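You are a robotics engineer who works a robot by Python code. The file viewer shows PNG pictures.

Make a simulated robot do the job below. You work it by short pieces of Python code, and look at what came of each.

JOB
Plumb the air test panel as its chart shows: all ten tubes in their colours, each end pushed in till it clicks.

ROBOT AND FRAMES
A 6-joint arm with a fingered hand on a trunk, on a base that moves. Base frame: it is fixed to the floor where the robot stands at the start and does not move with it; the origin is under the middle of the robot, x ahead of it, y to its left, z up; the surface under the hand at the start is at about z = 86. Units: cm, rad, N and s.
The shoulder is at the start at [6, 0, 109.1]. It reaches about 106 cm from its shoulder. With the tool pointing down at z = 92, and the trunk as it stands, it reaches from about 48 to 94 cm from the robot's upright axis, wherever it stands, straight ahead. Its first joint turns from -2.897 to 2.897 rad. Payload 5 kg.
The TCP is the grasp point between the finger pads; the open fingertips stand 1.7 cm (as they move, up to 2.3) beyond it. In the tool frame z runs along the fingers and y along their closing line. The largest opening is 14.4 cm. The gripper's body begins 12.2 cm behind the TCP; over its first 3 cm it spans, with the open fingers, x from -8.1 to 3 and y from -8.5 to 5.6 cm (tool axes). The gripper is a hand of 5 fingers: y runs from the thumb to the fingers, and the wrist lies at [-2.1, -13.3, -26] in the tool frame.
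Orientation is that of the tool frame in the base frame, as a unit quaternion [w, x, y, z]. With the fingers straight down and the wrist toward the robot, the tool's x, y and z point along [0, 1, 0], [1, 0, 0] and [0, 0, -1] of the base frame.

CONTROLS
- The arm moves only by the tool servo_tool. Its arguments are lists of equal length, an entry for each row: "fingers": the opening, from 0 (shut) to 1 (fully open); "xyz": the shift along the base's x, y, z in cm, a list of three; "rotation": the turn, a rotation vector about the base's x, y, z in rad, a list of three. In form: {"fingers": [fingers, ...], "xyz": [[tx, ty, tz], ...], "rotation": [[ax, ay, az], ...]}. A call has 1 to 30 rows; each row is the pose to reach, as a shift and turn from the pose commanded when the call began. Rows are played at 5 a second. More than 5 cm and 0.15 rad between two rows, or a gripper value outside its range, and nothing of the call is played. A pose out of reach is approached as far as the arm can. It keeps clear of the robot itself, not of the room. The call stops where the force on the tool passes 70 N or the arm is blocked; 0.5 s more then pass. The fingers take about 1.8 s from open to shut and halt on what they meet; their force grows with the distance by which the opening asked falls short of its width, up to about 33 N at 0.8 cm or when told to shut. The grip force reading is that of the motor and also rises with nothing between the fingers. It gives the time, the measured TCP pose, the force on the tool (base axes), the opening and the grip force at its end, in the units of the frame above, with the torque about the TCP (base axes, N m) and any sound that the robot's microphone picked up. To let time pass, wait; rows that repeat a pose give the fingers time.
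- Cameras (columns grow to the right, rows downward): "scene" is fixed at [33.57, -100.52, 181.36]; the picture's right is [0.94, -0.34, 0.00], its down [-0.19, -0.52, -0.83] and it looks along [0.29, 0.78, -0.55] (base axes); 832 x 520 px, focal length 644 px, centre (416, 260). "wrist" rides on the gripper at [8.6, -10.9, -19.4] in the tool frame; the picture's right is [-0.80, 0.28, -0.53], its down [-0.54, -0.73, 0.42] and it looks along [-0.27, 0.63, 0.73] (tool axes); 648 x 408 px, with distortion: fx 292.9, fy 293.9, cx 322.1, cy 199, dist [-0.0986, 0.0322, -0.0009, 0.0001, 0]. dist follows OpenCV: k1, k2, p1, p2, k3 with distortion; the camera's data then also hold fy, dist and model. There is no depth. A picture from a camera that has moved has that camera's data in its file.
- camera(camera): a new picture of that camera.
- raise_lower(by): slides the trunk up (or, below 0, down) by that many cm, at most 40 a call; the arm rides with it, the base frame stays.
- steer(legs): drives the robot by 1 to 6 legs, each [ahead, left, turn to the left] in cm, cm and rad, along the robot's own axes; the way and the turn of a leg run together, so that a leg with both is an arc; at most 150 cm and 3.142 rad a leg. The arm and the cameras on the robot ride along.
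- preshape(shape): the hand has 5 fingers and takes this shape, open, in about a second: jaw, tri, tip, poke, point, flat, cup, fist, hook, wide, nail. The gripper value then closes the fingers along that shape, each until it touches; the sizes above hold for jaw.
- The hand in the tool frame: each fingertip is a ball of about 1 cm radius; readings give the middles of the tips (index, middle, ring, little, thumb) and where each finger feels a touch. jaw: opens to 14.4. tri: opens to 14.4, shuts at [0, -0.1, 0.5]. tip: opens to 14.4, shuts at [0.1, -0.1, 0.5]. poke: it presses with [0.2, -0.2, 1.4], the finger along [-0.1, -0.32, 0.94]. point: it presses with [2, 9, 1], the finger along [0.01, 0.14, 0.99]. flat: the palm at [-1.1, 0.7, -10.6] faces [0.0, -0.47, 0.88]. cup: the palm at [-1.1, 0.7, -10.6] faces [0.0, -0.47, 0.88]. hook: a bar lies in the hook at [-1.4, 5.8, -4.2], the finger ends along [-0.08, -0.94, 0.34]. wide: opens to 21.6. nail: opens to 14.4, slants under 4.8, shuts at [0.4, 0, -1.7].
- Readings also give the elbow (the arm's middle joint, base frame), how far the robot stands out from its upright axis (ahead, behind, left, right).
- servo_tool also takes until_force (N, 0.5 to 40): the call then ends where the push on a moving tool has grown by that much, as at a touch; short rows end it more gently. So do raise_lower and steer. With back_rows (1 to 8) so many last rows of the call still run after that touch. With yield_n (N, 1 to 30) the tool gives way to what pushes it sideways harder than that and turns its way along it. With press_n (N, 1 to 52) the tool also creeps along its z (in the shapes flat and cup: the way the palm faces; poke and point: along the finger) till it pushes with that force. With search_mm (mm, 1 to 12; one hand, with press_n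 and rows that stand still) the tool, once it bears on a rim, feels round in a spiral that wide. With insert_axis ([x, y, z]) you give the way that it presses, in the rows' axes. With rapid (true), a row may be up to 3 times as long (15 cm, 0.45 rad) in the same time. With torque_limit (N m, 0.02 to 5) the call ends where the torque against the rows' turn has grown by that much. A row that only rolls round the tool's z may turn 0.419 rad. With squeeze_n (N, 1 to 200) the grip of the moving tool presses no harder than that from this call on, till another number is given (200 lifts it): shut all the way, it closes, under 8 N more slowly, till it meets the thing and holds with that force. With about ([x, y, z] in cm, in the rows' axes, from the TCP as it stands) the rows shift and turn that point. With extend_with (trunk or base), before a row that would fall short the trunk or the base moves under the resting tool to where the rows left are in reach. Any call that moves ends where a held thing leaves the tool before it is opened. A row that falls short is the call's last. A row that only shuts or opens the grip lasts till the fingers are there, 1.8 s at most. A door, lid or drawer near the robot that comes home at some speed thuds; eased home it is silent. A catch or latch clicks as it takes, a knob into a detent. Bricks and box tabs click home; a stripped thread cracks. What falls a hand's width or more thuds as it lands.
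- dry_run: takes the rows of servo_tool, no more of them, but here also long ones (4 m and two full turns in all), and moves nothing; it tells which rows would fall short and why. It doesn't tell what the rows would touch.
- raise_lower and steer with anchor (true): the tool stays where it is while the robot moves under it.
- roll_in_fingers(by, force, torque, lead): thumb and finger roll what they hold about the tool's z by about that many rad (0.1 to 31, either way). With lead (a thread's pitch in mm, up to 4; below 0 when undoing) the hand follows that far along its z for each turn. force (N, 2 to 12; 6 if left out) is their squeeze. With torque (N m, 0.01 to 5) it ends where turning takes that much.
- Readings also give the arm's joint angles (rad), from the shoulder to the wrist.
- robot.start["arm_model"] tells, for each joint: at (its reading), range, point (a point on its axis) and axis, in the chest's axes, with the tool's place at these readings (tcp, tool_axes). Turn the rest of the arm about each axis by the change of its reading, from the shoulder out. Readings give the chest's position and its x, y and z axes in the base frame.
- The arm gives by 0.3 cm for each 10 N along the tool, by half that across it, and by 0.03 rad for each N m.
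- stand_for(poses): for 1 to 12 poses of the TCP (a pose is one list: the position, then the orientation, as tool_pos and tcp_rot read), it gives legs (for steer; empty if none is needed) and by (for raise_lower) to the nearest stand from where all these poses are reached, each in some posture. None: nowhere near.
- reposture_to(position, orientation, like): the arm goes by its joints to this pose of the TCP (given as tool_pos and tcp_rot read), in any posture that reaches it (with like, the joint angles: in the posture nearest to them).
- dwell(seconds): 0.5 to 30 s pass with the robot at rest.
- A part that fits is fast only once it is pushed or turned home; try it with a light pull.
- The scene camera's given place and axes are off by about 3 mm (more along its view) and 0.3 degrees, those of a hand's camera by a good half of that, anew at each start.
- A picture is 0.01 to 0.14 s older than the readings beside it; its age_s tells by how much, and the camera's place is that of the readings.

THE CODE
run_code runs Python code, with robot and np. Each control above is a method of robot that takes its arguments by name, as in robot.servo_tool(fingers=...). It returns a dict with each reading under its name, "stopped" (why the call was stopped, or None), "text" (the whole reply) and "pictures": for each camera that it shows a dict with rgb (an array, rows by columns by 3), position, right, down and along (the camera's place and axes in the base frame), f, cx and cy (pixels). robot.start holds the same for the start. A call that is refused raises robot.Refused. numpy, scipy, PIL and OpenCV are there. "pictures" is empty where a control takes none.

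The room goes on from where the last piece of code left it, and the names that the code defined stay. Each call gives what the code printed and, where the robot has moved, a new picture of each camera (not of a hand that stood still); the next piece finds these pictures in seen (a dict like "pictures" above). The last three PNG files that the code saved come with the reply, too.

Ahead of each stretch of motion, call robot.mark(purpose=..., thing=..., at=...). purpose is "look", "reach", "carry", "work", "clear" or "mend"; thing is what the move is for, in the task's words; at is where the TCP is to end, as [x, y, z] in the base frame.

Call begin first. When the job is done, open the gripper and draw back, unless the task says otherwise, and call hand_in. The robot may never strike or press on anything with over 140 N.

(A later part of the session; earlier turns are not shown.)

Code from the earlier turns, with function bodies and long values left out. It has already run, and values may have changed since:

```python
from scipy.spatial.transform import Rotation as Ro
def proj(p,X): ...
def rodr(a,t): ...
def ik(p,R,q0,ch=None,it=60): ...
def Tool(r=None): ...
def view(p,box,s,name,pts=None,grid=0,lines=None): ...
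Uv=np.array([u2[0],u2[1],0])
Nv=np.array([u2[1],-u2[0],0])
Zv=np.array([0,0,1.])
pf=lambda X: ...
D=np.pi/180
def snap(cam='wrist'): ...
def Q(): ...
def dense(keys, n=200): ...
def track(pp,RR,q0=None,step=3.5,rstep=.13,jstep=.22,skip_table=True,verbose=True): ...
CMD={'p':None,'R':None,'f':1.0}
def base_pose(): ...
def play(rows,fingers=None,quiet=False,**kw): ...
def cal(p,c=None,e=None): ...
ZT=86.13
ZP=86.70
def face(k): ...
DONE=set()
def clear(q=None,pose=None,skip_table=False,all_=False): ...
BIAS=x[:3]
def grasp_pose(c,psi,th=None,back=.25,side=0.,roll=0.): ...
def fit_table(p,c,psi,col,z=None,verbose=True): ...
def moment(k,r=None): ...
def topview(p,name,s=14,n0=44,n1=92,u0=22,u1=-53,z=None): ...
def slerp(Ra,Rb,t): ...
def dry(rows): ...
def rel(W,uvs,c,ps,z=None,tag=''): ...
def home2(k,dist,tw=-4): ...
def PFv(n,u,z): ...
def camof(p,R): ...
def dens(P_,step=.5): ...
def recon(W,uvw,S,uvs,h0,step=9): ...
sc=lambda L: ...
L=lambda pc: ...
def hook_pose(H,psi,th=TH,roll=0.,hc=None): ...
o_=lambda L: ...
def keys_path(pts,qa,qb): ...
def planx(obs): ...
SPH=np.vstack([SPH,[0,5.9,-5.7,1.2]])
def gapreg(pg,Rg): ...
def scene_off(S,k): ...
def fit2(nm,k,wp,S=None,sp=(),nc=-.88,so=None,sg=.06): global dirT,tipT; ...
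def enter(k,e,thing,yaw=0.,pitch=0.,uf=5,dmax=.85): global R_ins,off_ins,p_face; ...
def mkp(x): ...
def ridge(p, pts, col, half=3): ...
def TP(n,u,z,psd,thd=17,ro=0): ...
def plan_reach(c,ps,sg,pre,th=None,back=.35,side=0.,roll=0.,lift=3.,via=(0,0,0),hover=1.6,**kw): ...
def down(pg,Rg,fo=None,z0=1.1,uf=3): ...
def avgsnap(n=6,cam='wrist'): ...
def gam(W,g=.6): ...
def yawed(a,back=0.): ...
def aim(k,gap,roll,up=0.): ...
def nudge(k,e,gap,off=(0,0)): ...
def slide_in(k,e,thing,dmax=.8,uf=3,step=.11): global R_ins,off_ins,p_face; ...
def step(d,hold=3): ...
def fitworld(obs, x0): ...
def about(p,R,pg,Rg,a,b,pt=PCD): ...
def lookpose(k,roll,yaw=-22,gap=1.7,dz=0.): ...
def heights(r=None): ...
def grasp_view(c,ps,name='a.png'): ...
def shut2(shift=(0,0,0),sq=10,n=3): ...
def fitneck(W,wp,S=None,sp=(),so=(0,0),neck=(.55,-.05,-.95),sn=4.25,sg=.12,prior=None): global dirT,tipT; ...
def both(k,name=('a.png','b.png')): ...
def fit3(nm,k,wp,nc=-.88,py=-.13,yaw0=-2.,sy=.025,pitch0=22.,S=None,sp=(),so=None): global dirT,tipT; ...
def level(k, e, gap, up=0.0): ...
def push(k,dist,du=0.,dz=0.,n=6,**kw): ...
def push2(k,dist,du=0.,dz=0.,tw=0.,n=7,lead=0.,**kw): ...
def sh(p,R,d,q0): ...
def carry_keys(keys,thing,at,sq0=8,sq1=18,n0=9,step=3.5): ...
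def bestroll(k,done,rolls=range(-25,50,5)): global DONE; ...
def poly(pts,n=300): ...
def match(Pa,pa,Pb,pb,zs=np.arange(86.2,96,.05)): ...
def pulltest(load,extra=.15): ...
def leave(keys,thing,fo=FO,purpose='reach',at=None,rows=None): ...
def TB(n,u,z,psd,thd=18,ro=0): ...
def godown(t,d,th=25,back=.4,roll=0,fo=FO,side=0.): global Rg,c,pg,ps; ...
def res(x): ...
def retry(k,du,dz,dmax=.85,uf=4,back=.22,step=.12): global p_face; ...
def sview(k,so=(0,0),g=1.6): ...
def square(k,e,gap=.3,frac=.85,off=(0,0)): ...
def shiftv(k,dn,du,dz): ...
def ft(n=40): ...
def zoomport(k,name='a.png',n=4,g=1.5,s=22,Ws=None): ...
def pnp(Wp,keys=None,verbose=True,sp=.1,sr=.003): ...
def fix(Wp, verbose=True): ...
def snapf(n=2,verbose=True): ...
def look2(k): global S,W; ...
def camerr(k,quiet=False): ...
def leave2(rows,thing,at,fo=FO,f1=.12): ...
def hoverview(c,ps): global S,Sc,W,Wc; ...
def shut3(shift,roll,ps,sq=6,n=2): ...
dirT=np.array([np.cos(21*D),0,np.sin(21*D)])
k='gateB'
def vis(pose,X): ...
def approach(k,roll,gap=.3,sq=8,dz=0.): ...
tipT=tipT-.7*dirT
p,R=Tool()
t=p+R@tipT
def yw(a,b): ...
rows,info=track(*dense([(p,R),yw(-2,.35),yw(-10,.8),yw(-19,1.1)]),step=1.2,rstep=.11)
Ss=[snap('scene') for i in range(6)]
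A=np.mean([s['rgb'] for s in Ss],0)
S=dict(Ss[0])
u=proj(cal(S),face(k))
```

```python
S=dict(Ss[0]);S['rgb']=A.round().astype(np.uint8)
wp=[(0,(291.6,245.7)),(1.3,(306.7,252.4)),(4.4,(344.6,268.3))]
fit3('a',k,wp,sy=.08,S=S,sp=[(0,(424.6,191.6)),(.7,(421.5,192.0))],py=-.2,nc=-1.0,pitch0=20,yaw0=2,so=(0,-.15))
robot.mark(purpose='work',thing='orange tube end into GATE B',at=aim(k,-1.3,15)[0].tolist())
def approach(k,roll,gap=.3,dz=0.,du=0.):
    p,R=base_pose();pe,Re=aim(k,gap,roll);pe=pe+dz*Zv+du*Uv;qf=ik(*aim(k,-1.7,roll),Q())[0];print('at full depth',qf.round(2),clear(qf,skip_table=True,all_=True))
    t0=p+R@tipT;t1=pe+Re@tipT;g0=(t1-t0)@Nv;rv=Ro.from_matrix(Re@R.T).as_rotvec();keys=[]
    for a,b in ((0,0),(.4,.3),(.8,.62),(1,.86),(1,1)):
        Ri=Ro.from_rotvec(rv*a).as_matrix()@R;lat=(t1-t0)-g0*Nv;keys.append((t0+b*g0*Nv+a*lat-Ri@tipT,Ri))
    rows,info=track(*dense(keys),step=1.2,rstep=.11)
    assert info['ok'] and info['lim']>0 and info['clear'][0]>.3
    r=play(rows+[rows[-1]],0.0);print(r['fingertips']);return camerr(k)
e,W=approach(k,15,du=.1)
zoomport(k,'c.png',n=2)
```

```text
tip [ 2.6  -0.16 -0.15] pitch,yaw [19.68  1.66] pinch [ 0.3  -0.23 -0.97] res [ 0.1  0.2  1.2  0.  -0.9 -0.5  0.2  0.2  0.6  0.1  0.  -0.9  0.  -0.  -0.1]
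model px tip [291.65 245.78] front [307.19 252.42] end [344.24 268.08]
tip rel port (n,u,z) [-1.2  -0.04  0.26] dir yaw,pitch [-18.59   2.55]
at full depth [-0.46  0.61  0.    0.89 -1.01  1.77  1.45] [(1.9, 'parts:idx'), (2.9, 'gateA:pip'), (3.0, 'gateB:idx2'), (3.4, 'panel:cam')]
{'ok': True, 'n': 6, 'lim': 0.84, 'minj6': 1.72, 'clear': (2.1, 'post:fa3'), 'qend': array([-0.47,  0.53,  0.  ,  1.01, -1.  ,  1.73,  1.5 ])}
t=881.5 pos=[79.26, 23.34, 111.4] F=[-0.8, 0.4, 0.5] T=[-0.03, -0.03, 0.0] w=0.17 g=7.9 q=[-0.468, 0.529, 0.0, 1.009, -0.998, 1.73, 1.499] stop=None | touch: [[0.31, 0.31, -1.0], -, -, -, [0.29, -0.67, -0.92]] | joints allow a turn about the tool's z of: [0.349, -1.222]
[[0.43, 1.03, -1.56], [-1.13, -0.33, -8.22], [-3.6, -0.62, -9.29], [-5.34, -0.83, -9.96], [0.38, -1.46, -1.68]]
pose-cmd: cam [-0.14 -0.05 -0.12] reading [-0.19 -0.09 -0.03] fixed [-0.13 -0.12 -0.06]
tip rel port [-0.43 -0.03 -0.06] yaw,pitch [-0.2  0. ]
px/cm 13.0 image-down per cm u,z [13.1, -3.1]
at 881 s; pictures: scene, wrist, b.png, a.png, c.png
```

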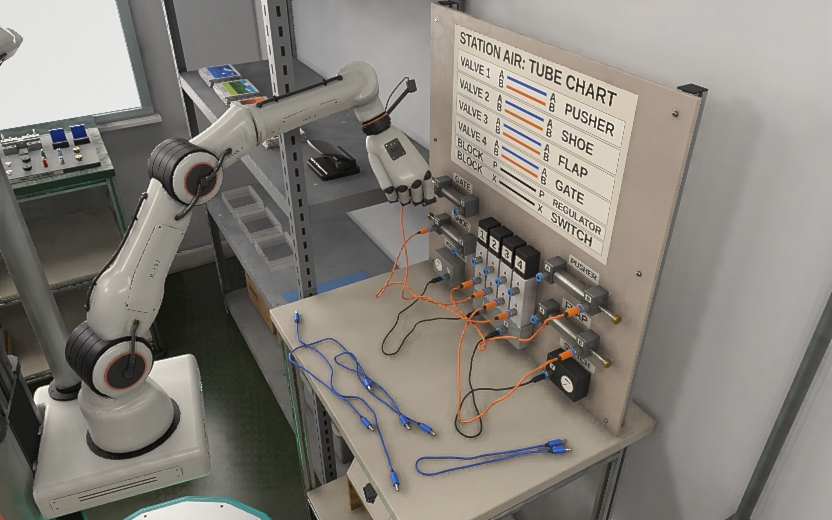

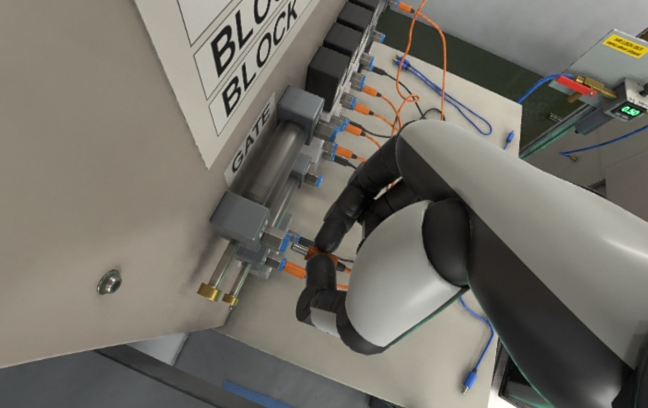

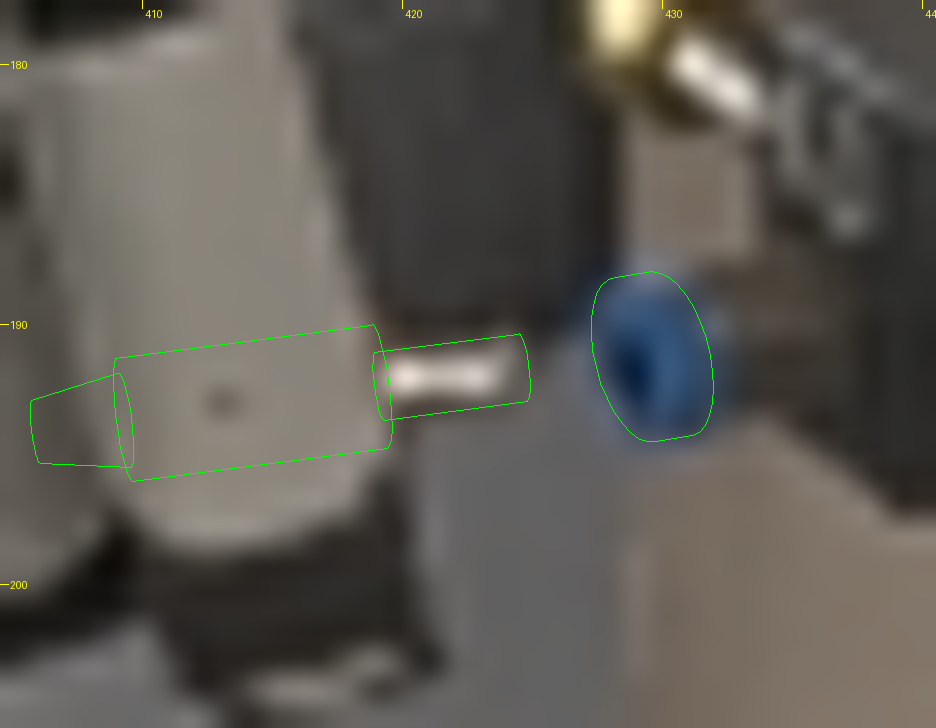

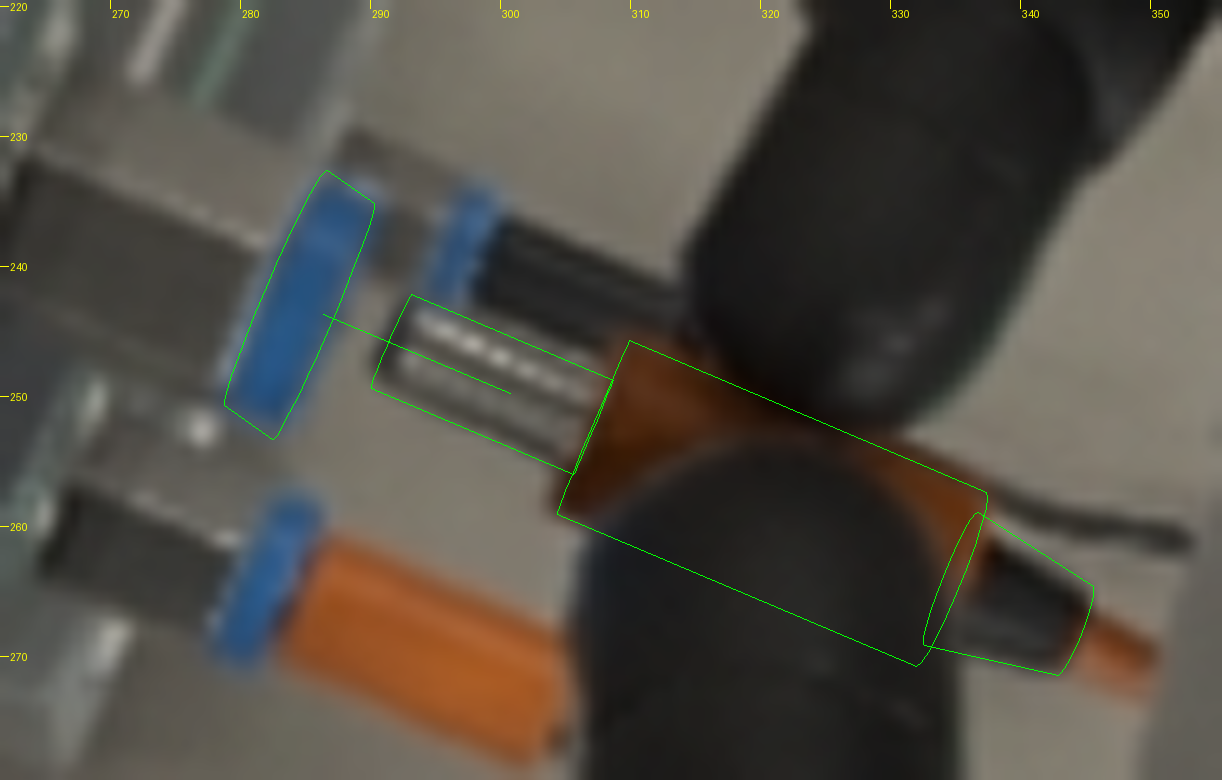

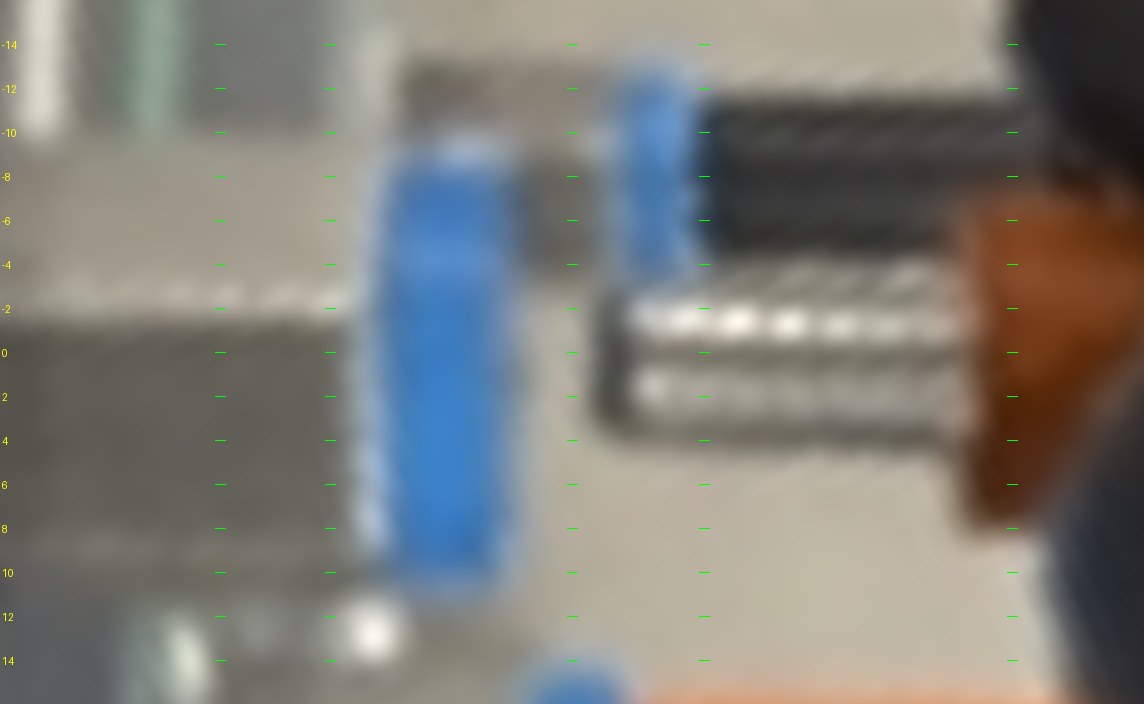

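```python
e=np.array([-.35,-.035,-.03])
r,dep=slide_in(k,e,'orange tube end into GATE B',dmax=.55,uf=3,step=.12)
e2,W=camerr(k);zoomport(k,'c.png',n=2)
```

```text
depth [ 0.34  0.11 -0.09] F [ 1.5 -0.  -0.7] w 0.17 g 13.8 stop stopped in row 7:  of 7 heard None [[0.4, 0.35, -0.99], None, None, None, [0.29, -0.72, -0.9]]
pose-cmd: cam [-0.02 -0.1   0.03] reading [0. 0. 0.] fixed [-0.   -0.1   0.02]
tip rel port [ 0.2   0.04 -0.07] yaw,pitch [-0.3 -0.1]
px/cm 13.0 image-down per cm u,z [13.0, -3.1]
at 884 s; pictures: scene, wrist, a.png, c.png
```

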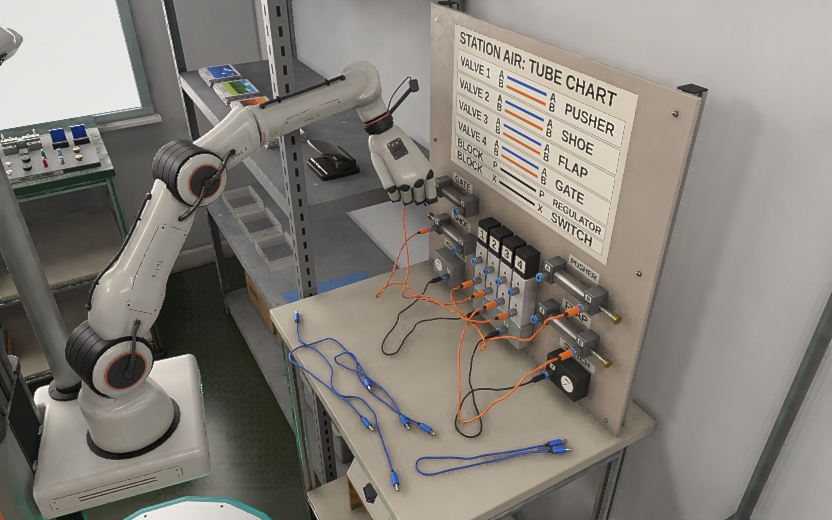

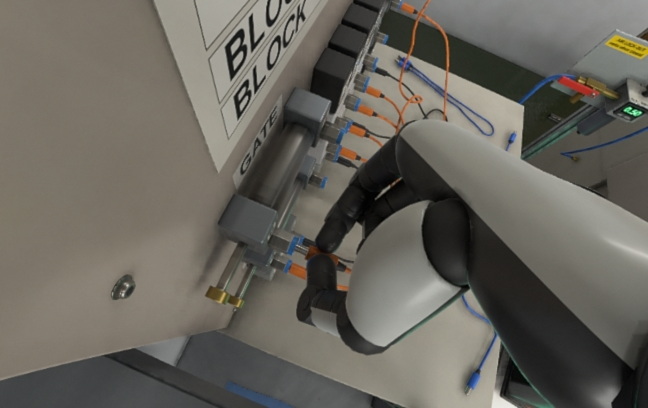

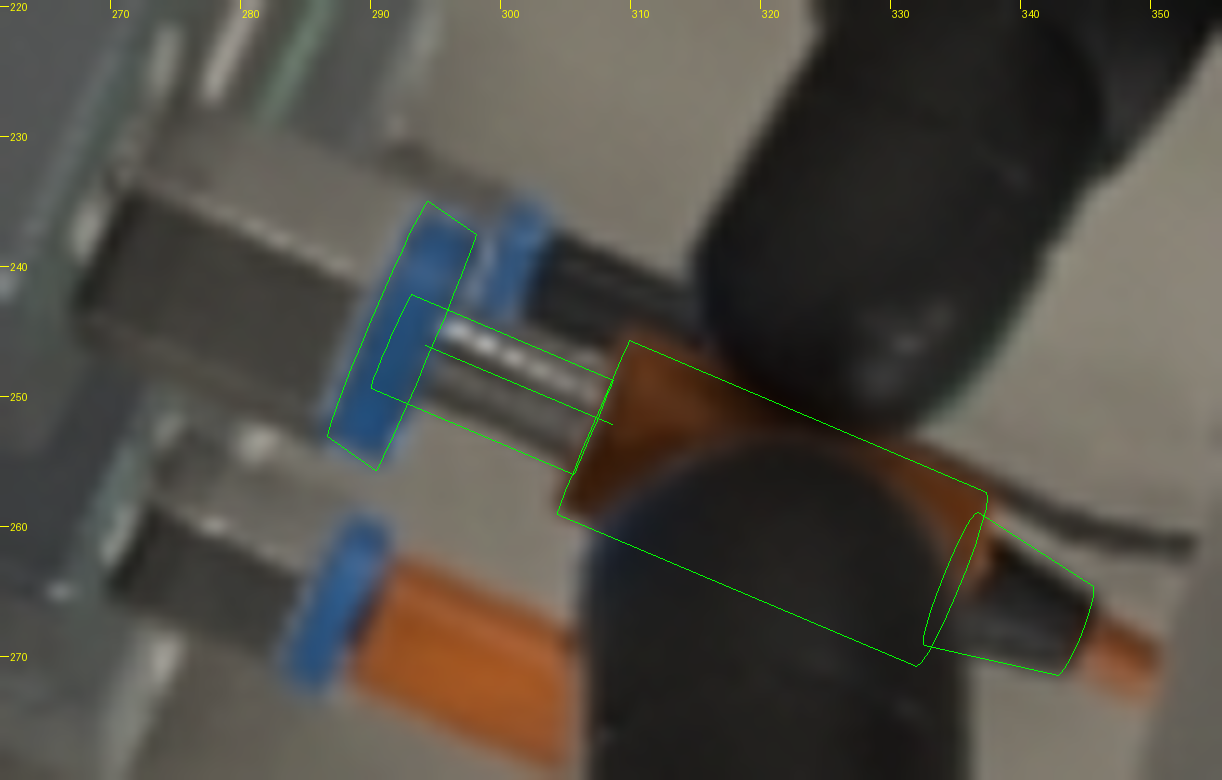

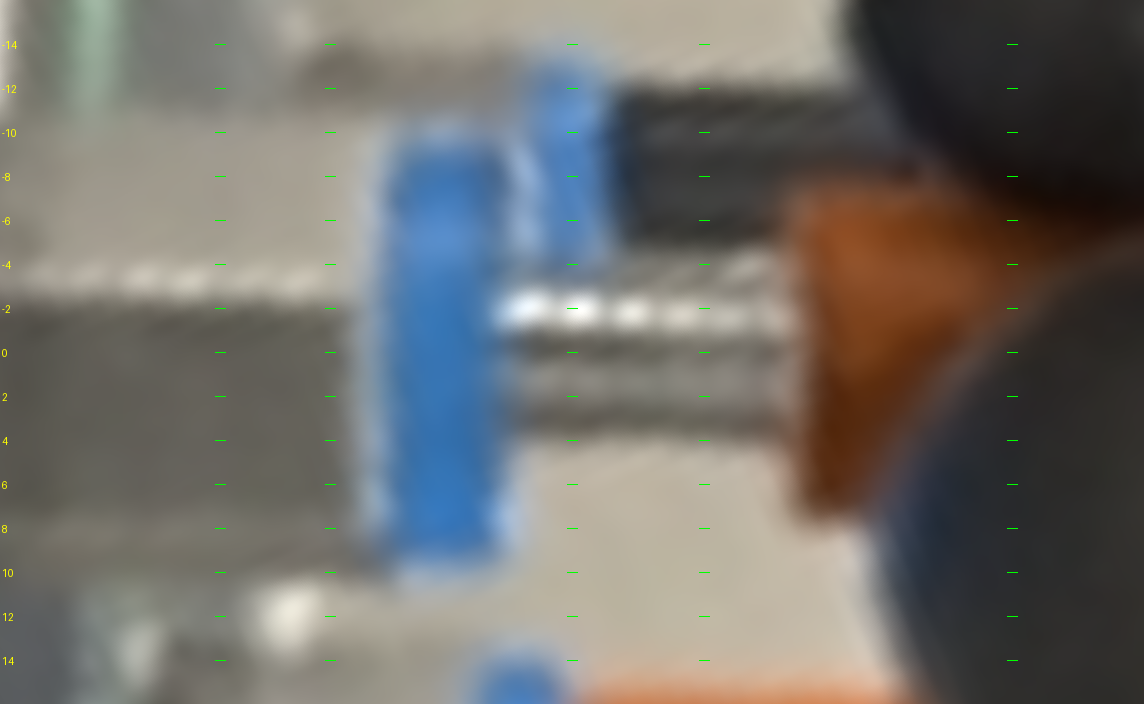

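```python
r,F=push2(k,1.55,du=.03,dz=.17,tw=-2,n=7,squeeze_n=200)
print(r['fingertips']);moment(k)
e2,W=camerr(k);zoomport(k,'c.png',n=2)
```

```text
t=885.2 pos=[81.08, 23.86, 111.41] F=[-10.4, -2.6, -2.2] T=[0.02, -0.09, -0.01] w=0.04 g=32.8 q=[-0.463, 0.641, 0.0, 0.831, -1.047, 1.848, 1.436] stop=None | touch: [[0.38, 0.41, -1.1], -, -, -, [0.33, -0.58, -1.09]] | joints allow a turn about the tool's z of: [0.175, -1.396] | heard: snap
hand depth [ 1.53  0.18 -0.02] F [-10.7  -0.9  -2.2] HEARD snap
[[0.58, 1.01, -1.56], [-1.13, -0.33, -8.22], [-3.6, -0.62, -9.29], [-5.34, -0.83, -9.96], [0.11, -1.21, -1.79]]
F [-10.69  -0.85  -2.2 ] M at hole (n,u,z) [-0.01 -0.01  0.03]
pose-cmd: cam [ 0.12 -0.14  0.09] reading [0. 0. 0.] fixed [ 0.08 -0.11  0.06]
tip rel port [1.48 0.01 0.01] yaw,pitch [-2.3 -0.8]
px/cm 12.9 image-down per cm u,z [13.0, -3.0]
at 885 s; pictures: scene, wrist, a.png, c.png
```

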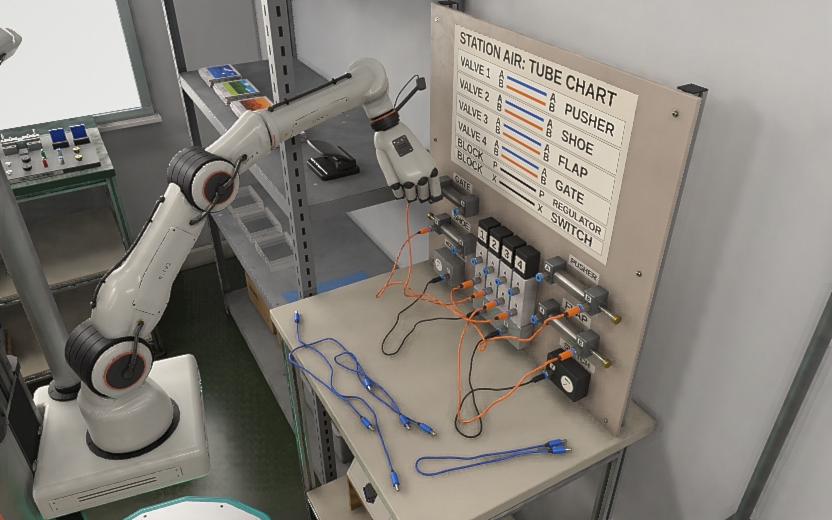

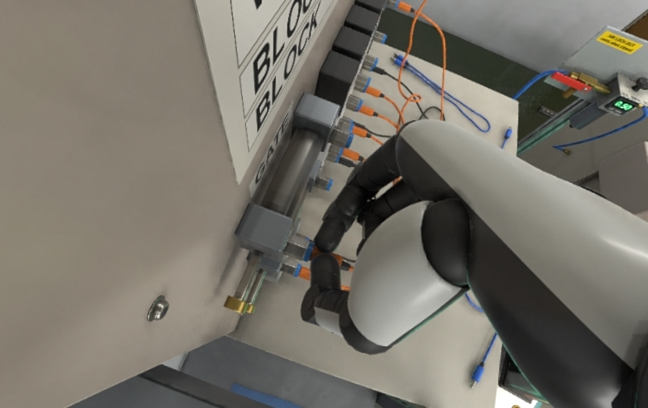

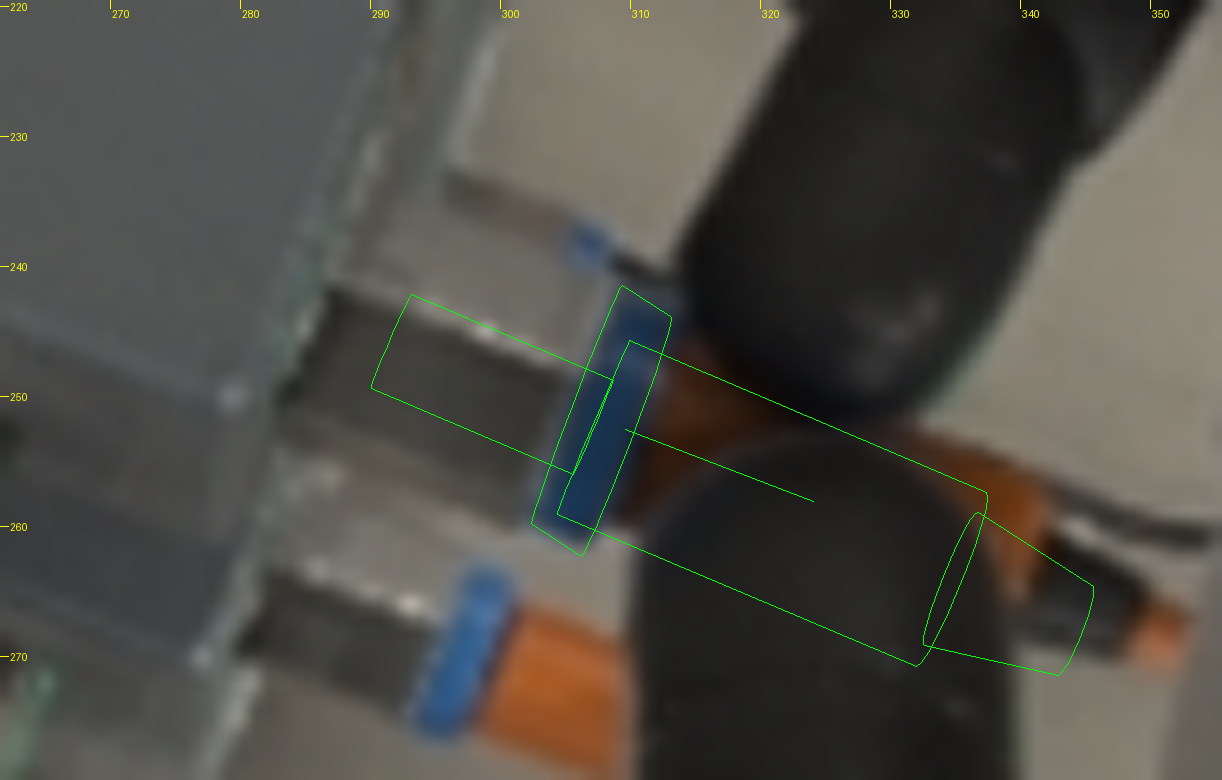

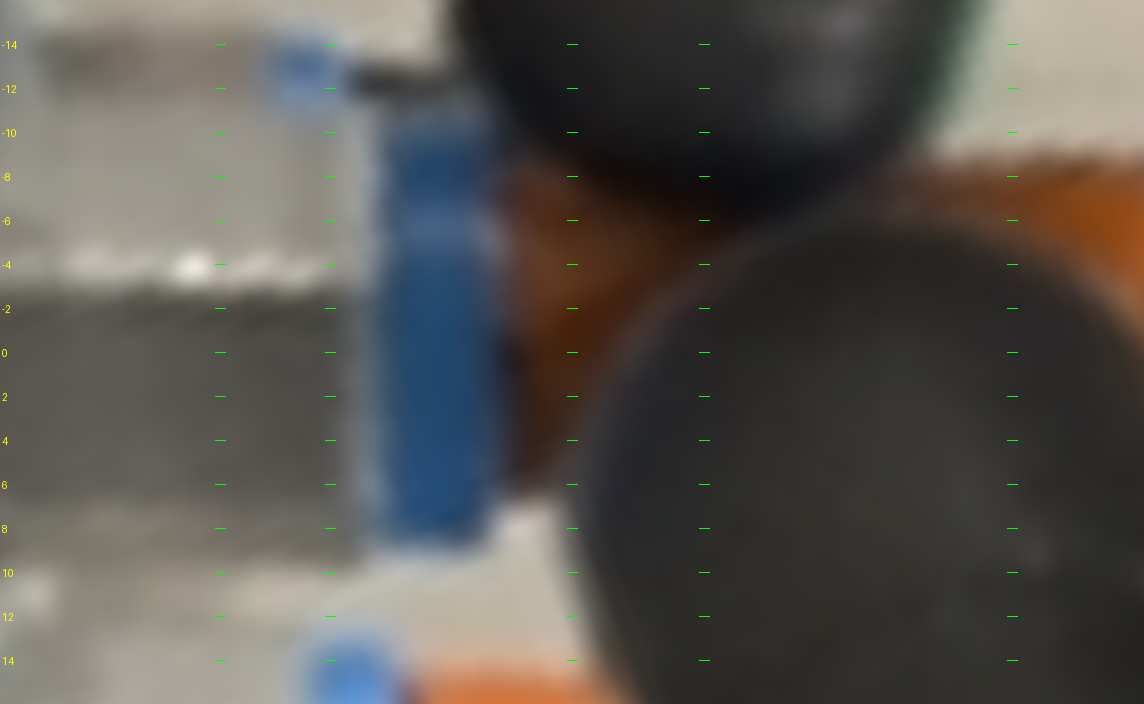

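```python
DONE.add(k)
F=pulltest(10.7,extra=.25)
e2,W=camerr(k)
Ss=[snap('scene') for i in range(3)];S=dict(Ss[0]);S['rgb']=np.mean([s['rgb'] for s in Ss],0).round().astype(np.uint8);topview(S,'b.png');view(S,(270,200,640,500),4,'c.png',None,20)
```

```text
t=886.5 pos=[80.89, 23.77, 111.44] F=[7.1, -0.3, -2.3] T=[-0.01, 0.12, 0.02] w=0.02 g=33.0 q=[-0.466, 0.616, 0.0, 0.867, -1.042, 1.831, 1.45] stop=None | touch: [[0.49, 0.48, -0.93], -, -, -, [0.29, -0.57, -0.87]] | joints allow a turn about the tool's z of: [0.175, -1.396]
pull F [ 7.  -1.5 -2.3] None
pose-cmd: cam [-0.08 -0.09  0.05] reading [0. 0. 0.] fixed [-0.02 -0.09  0.03]
tip rel port [ 1.18 -0.02  0.01] yaw,pitch [-2.2 -0.8]
at 886 s; pictures: scene, wrist, a.png, b.png, c.png
```

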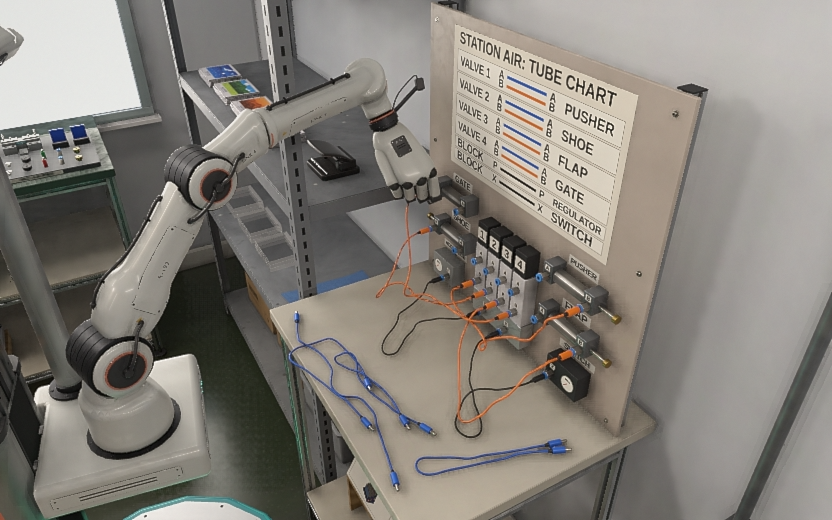

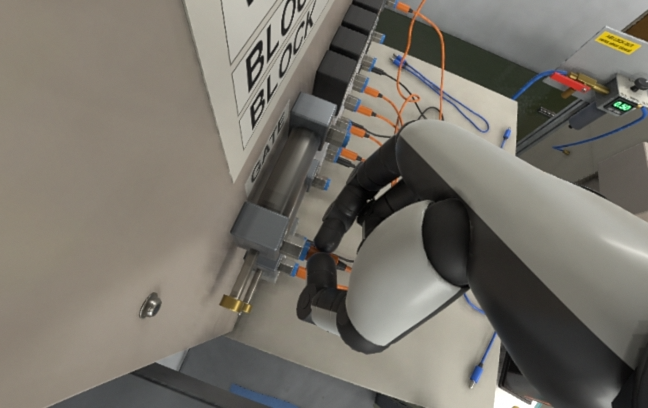

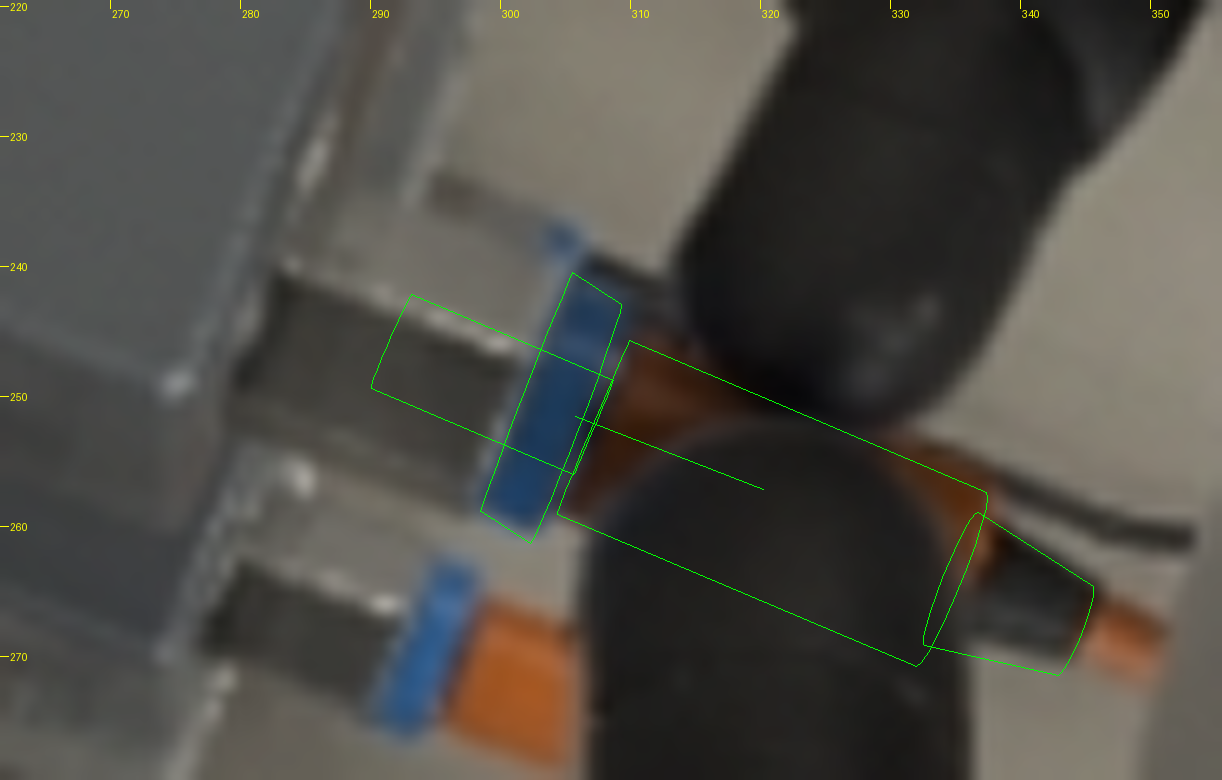

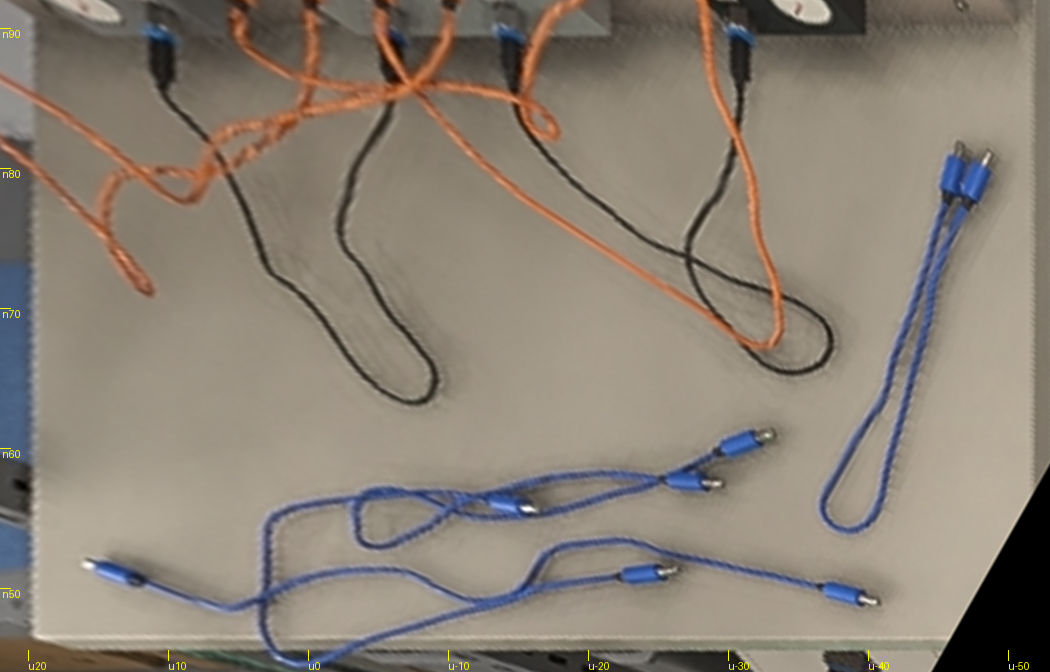

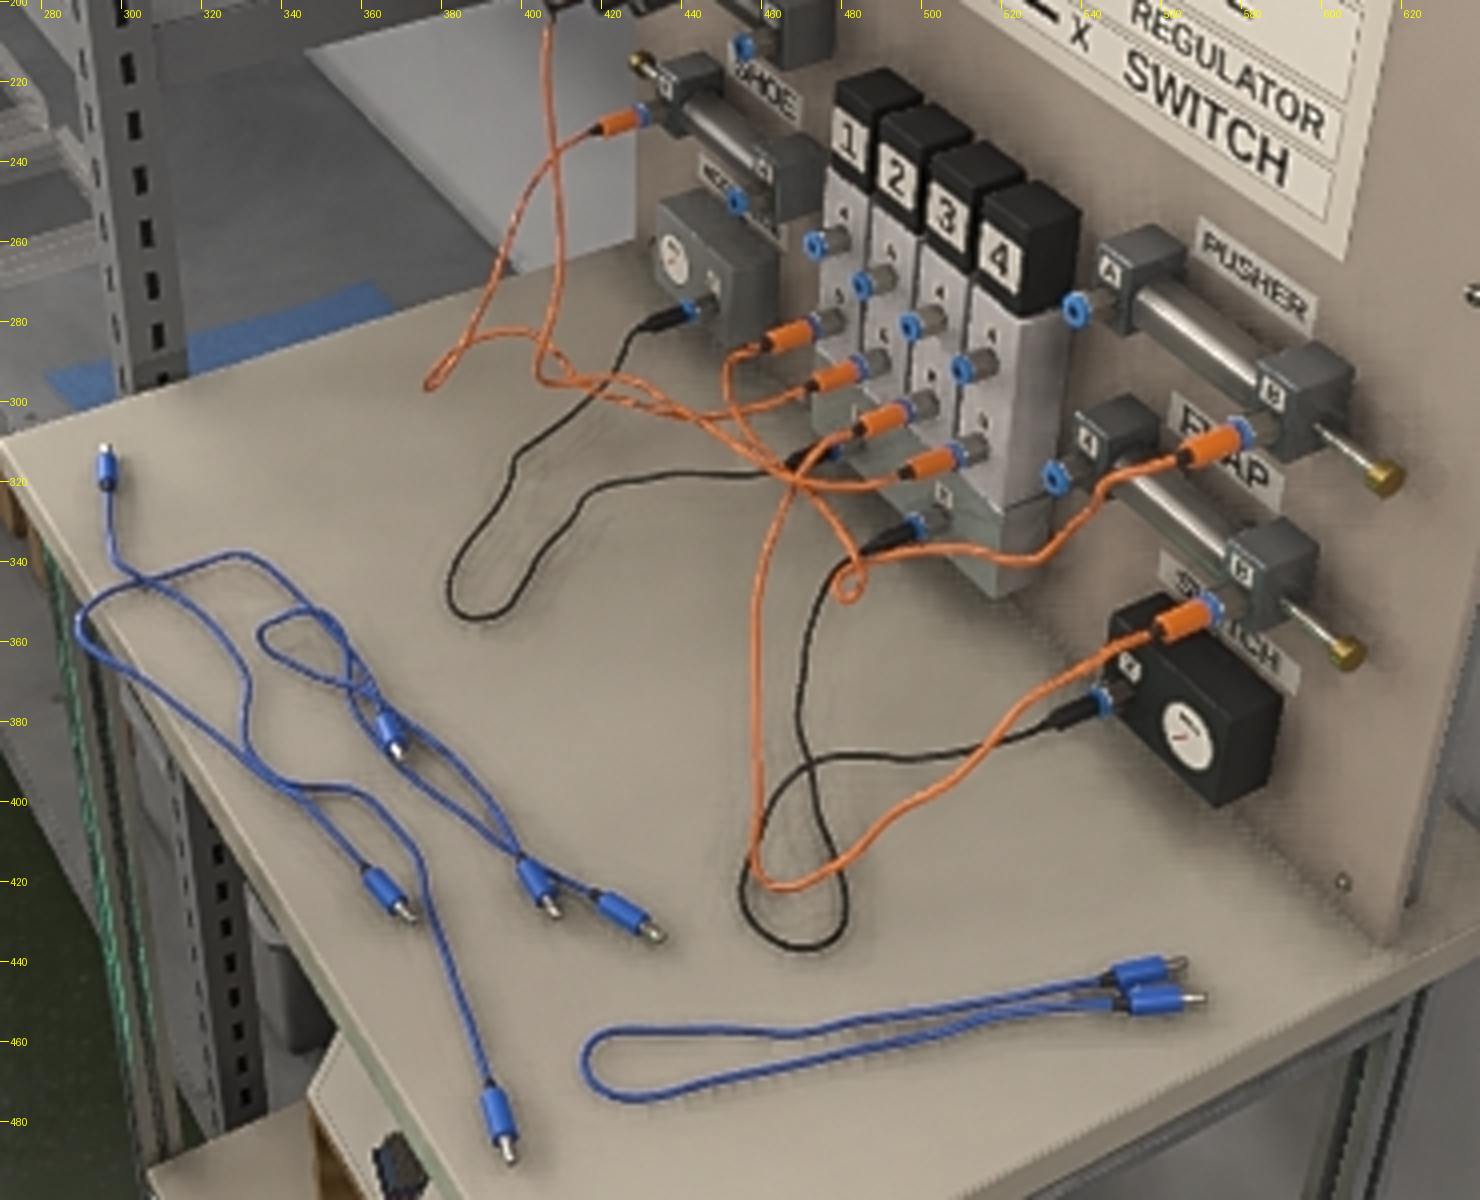

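```python
c,ps=fit_table(S,PFv(60.3,-31,ZP),-63*D,'blue')
c8,ps8=fit_table(S,PFv(57.7,-26.7,ZP),-85*D,'blue')
topview(S,'a.png',s=50,n0=52,n1=68,u0=-18,u1=-38,z=ZT+.4)
p,R=Tool();zt=R[:,2]
pg,Rg=grasp_pose(c,ps,23*D,back=.35,roll=-2*D)
keys=[(p,R),(p-1.3*zt-.4*Nv,R),(p-2.8*zt-2.7*Nv-.5*Uv,R),TP(74,5,118,3,22,15),TP(65,-8,115,-15,23,10),TP(60,-24,104,-48,23,2),TP(60,-30,94,ps/D+2,23,-2),(pg+[0,0,3.3],Rg),(pg+[0,0,2.2],Rg)]
rows,info=track(*dense(keys),step=4)
pp,RR=dense(keys);q=Q()
for i in list(range(0,200,14))+[199]:
    q=ik(pp[i],RR[i],q)[0];w=pp[i]+RR[i]@SPH[13,:3];cm=pp[i]+RR[i]@SPH[14,:3];print(pf(pp[i]).round(1),'wrist',pf(w).round(0),'cam',pf(cm).round(0),q[4:].round(2),clear(q,skip_table=True,all_=True)[:2])
```

```text
plug [ 64.42 -20.65  86.7 ] nuz [ 60.14 -30.97  86.7 ] psi -59.5 corr 0.955
plug [ 61.26 -17.24  86.7 ] nuz [ 57.59 -27.1   86.7 ] psi -85.9 corr 0.841
{'ok': True, 'n': 19, 'lim': 0.58, 'minj6': 1.72, 'clear': (1.5, 'gateB:thb'), 'qend': array([ 0.05,  0.58,  0.  ,  1.62, -1.19,  1.72,  2.42])}
[ 83.7  10.1 111.4] wrist [ 73.  17. 138.] cam [ 85.  15. 135.] [-1.04  1.83  1.45] [(2.1, 'gateB:mid'), (2.5, 'parts:idx')]
[ 80.1   9.  114. ] wrist [ 70.  16. 140.] cam [ 82.  14. 138.] [-1.04  1.82  1.46] [(2.9, 'gateB:thb'), (5.0, 'post:fa4')]
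[ 76.3   6.9 116.1] wrist [ 66.  14. 142.] cam [ 78.  12. 140.] [-1.04  1.8   1.53] [(4.2, 'post:wrist'), (5.7, 'board2:wrist')]
[ 73.1   4.2 116.9] wrist [ 62.  13. 143.] cam [ 74.   9. 141.] [-1.06  1.78  1.62] [(4.7, 'post:wrist'), (6.8, 'board2:wrist')]
[ 70.1   0.7 116.4] wrist [ 60.  10. 142.] cam [ 72.   6. 140.] [-1.08  1.77  1.69] [(6.7, 'post:wrist'), (9.0, 'board2:wrist')]
[ 67.4  -3.3 115.4] wrist [ 58.   8. 141.] cam [ 70.   3. 139.] [-1.11  1.77  1.76] [(9.0, 'post:wrist'), (11.6, 'board2:wrist')]
[ 65.3  -7.3 114.2] wrist [ 58.   6. 139.] cam [ 68.  -1. 138.] [-1.15  1.79  1.81] [(11.3, 'post:wrist'), (14.4, 'board2:wrist')]
[ 63.7 -11.1 112.7] wrist [ 58.   3. 138.] cam [ 68.  -5. 136.] [-1.18  1.81  1.86] [(13.8, 'post:wrist'), (17.4, 'board2:wrist')]
[ 62.3 -15.1 110.5] wrist [ 59.   0. 135.] cam [ 68.  -9. 133.] [-1.21  1.84  1.94] [(16.6, 'post:wrist'), (20.9, 'panel:cam')]
[ 61.1 -19.  107.8] wrist [ 61.  -3. 132.] cam [ 68. -13. 130.] [-1.23  1.87  2.02] [(19.6, 'post:wrist'), (20.5, '2B:thb2')]
[ 60.1 -22.5 104.8] wrist [ 63.  -6. 129.] cam [ 69. -17. 127.] [-1.24  1.88  2.1 ] [(19.3, '3B:thb2'), (19.5, '4B:thb2')]
[ 59.6 -25.4 101.6] wrist [ 64.  -8. 125.] cam [ 69. -20. 123.] [-1.24  1.87  2.17] [(17.3, 'table:thb2'), (17.7, 'parts:cam')]
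[ 59.6 -28.2  97.7] wrist [ 66. -11. 121.] cam [ 70. -23. 119.] [-1.24  1.85  2.24] [(13.2, 'table:thb2'), (15.1, 'parts:wrist')]
[ 59.7 -30.1  93.4] wrist [ 68. -13. 116.] cam [ 71. -26. 115.] [-1.23  1.81  2.31] [(8.9, 'table:thb2'), (13.2, 'parts:wrist')]
[ 59.7 -30.9  88.9] wrist [ 69. -15. 111.] cam [ 71. -27. 110.] [-1.19  1.74  2.4 ] [(4.3, 'table:thb2'), (12.1, '2A:wrist')]
[ 59.7 -30.9  87.9] wrist [ 69. -15. 111.] cam [ 71. -27. 109.] [-1.19  1.72  2.42] [(3.3, 'table:thb2'), (11.7, '2A:wrist')]
at 886 s; pictures: a.png
```

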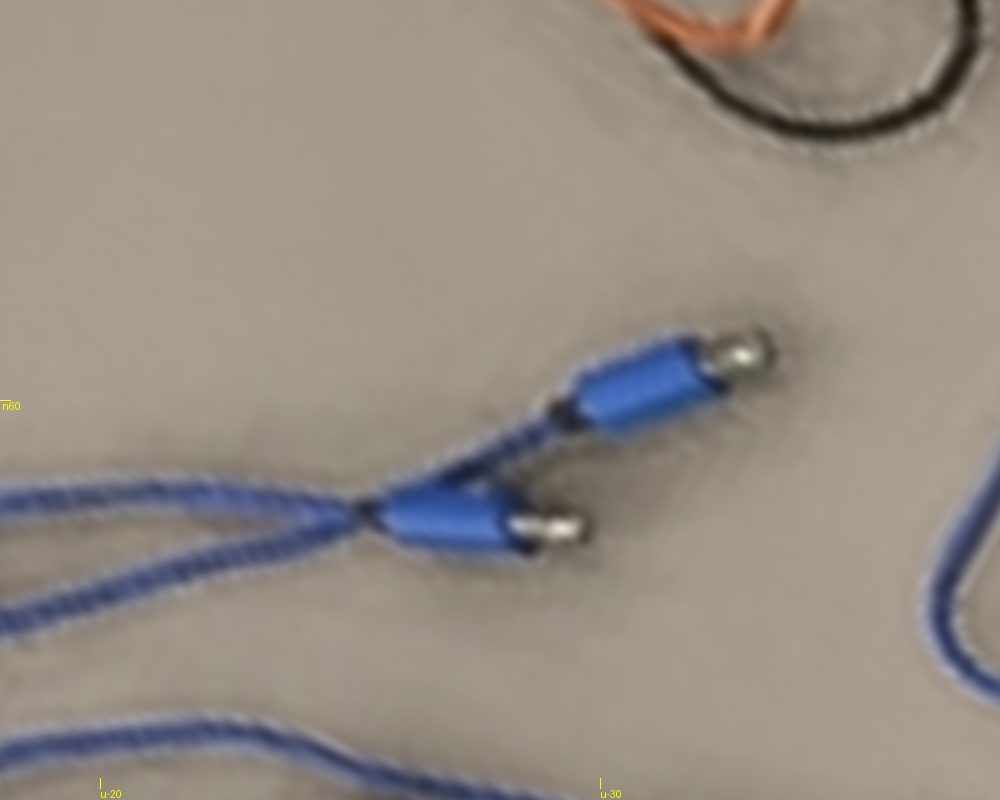

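```python
r=leave2(rows,'blue tube end',pg,fo=.12,f1=.12)
hoverview(c,ps)
```

```text
t=894.3 pos=[63.7, -20.65, 87.99] F=[0.1, 0.4, -0.3] T=[0.01, -0.01, 0.01] w=1.84 g=0.0 q=[0.047, 0.569, 0.0, 1.635, -1.189, 1.716, 2.433] stop=None | joints allow a turn about the tool's z of: [1.047, -2.443]
at 894 s; pictures: scene, wrist, a.png, b.png
```

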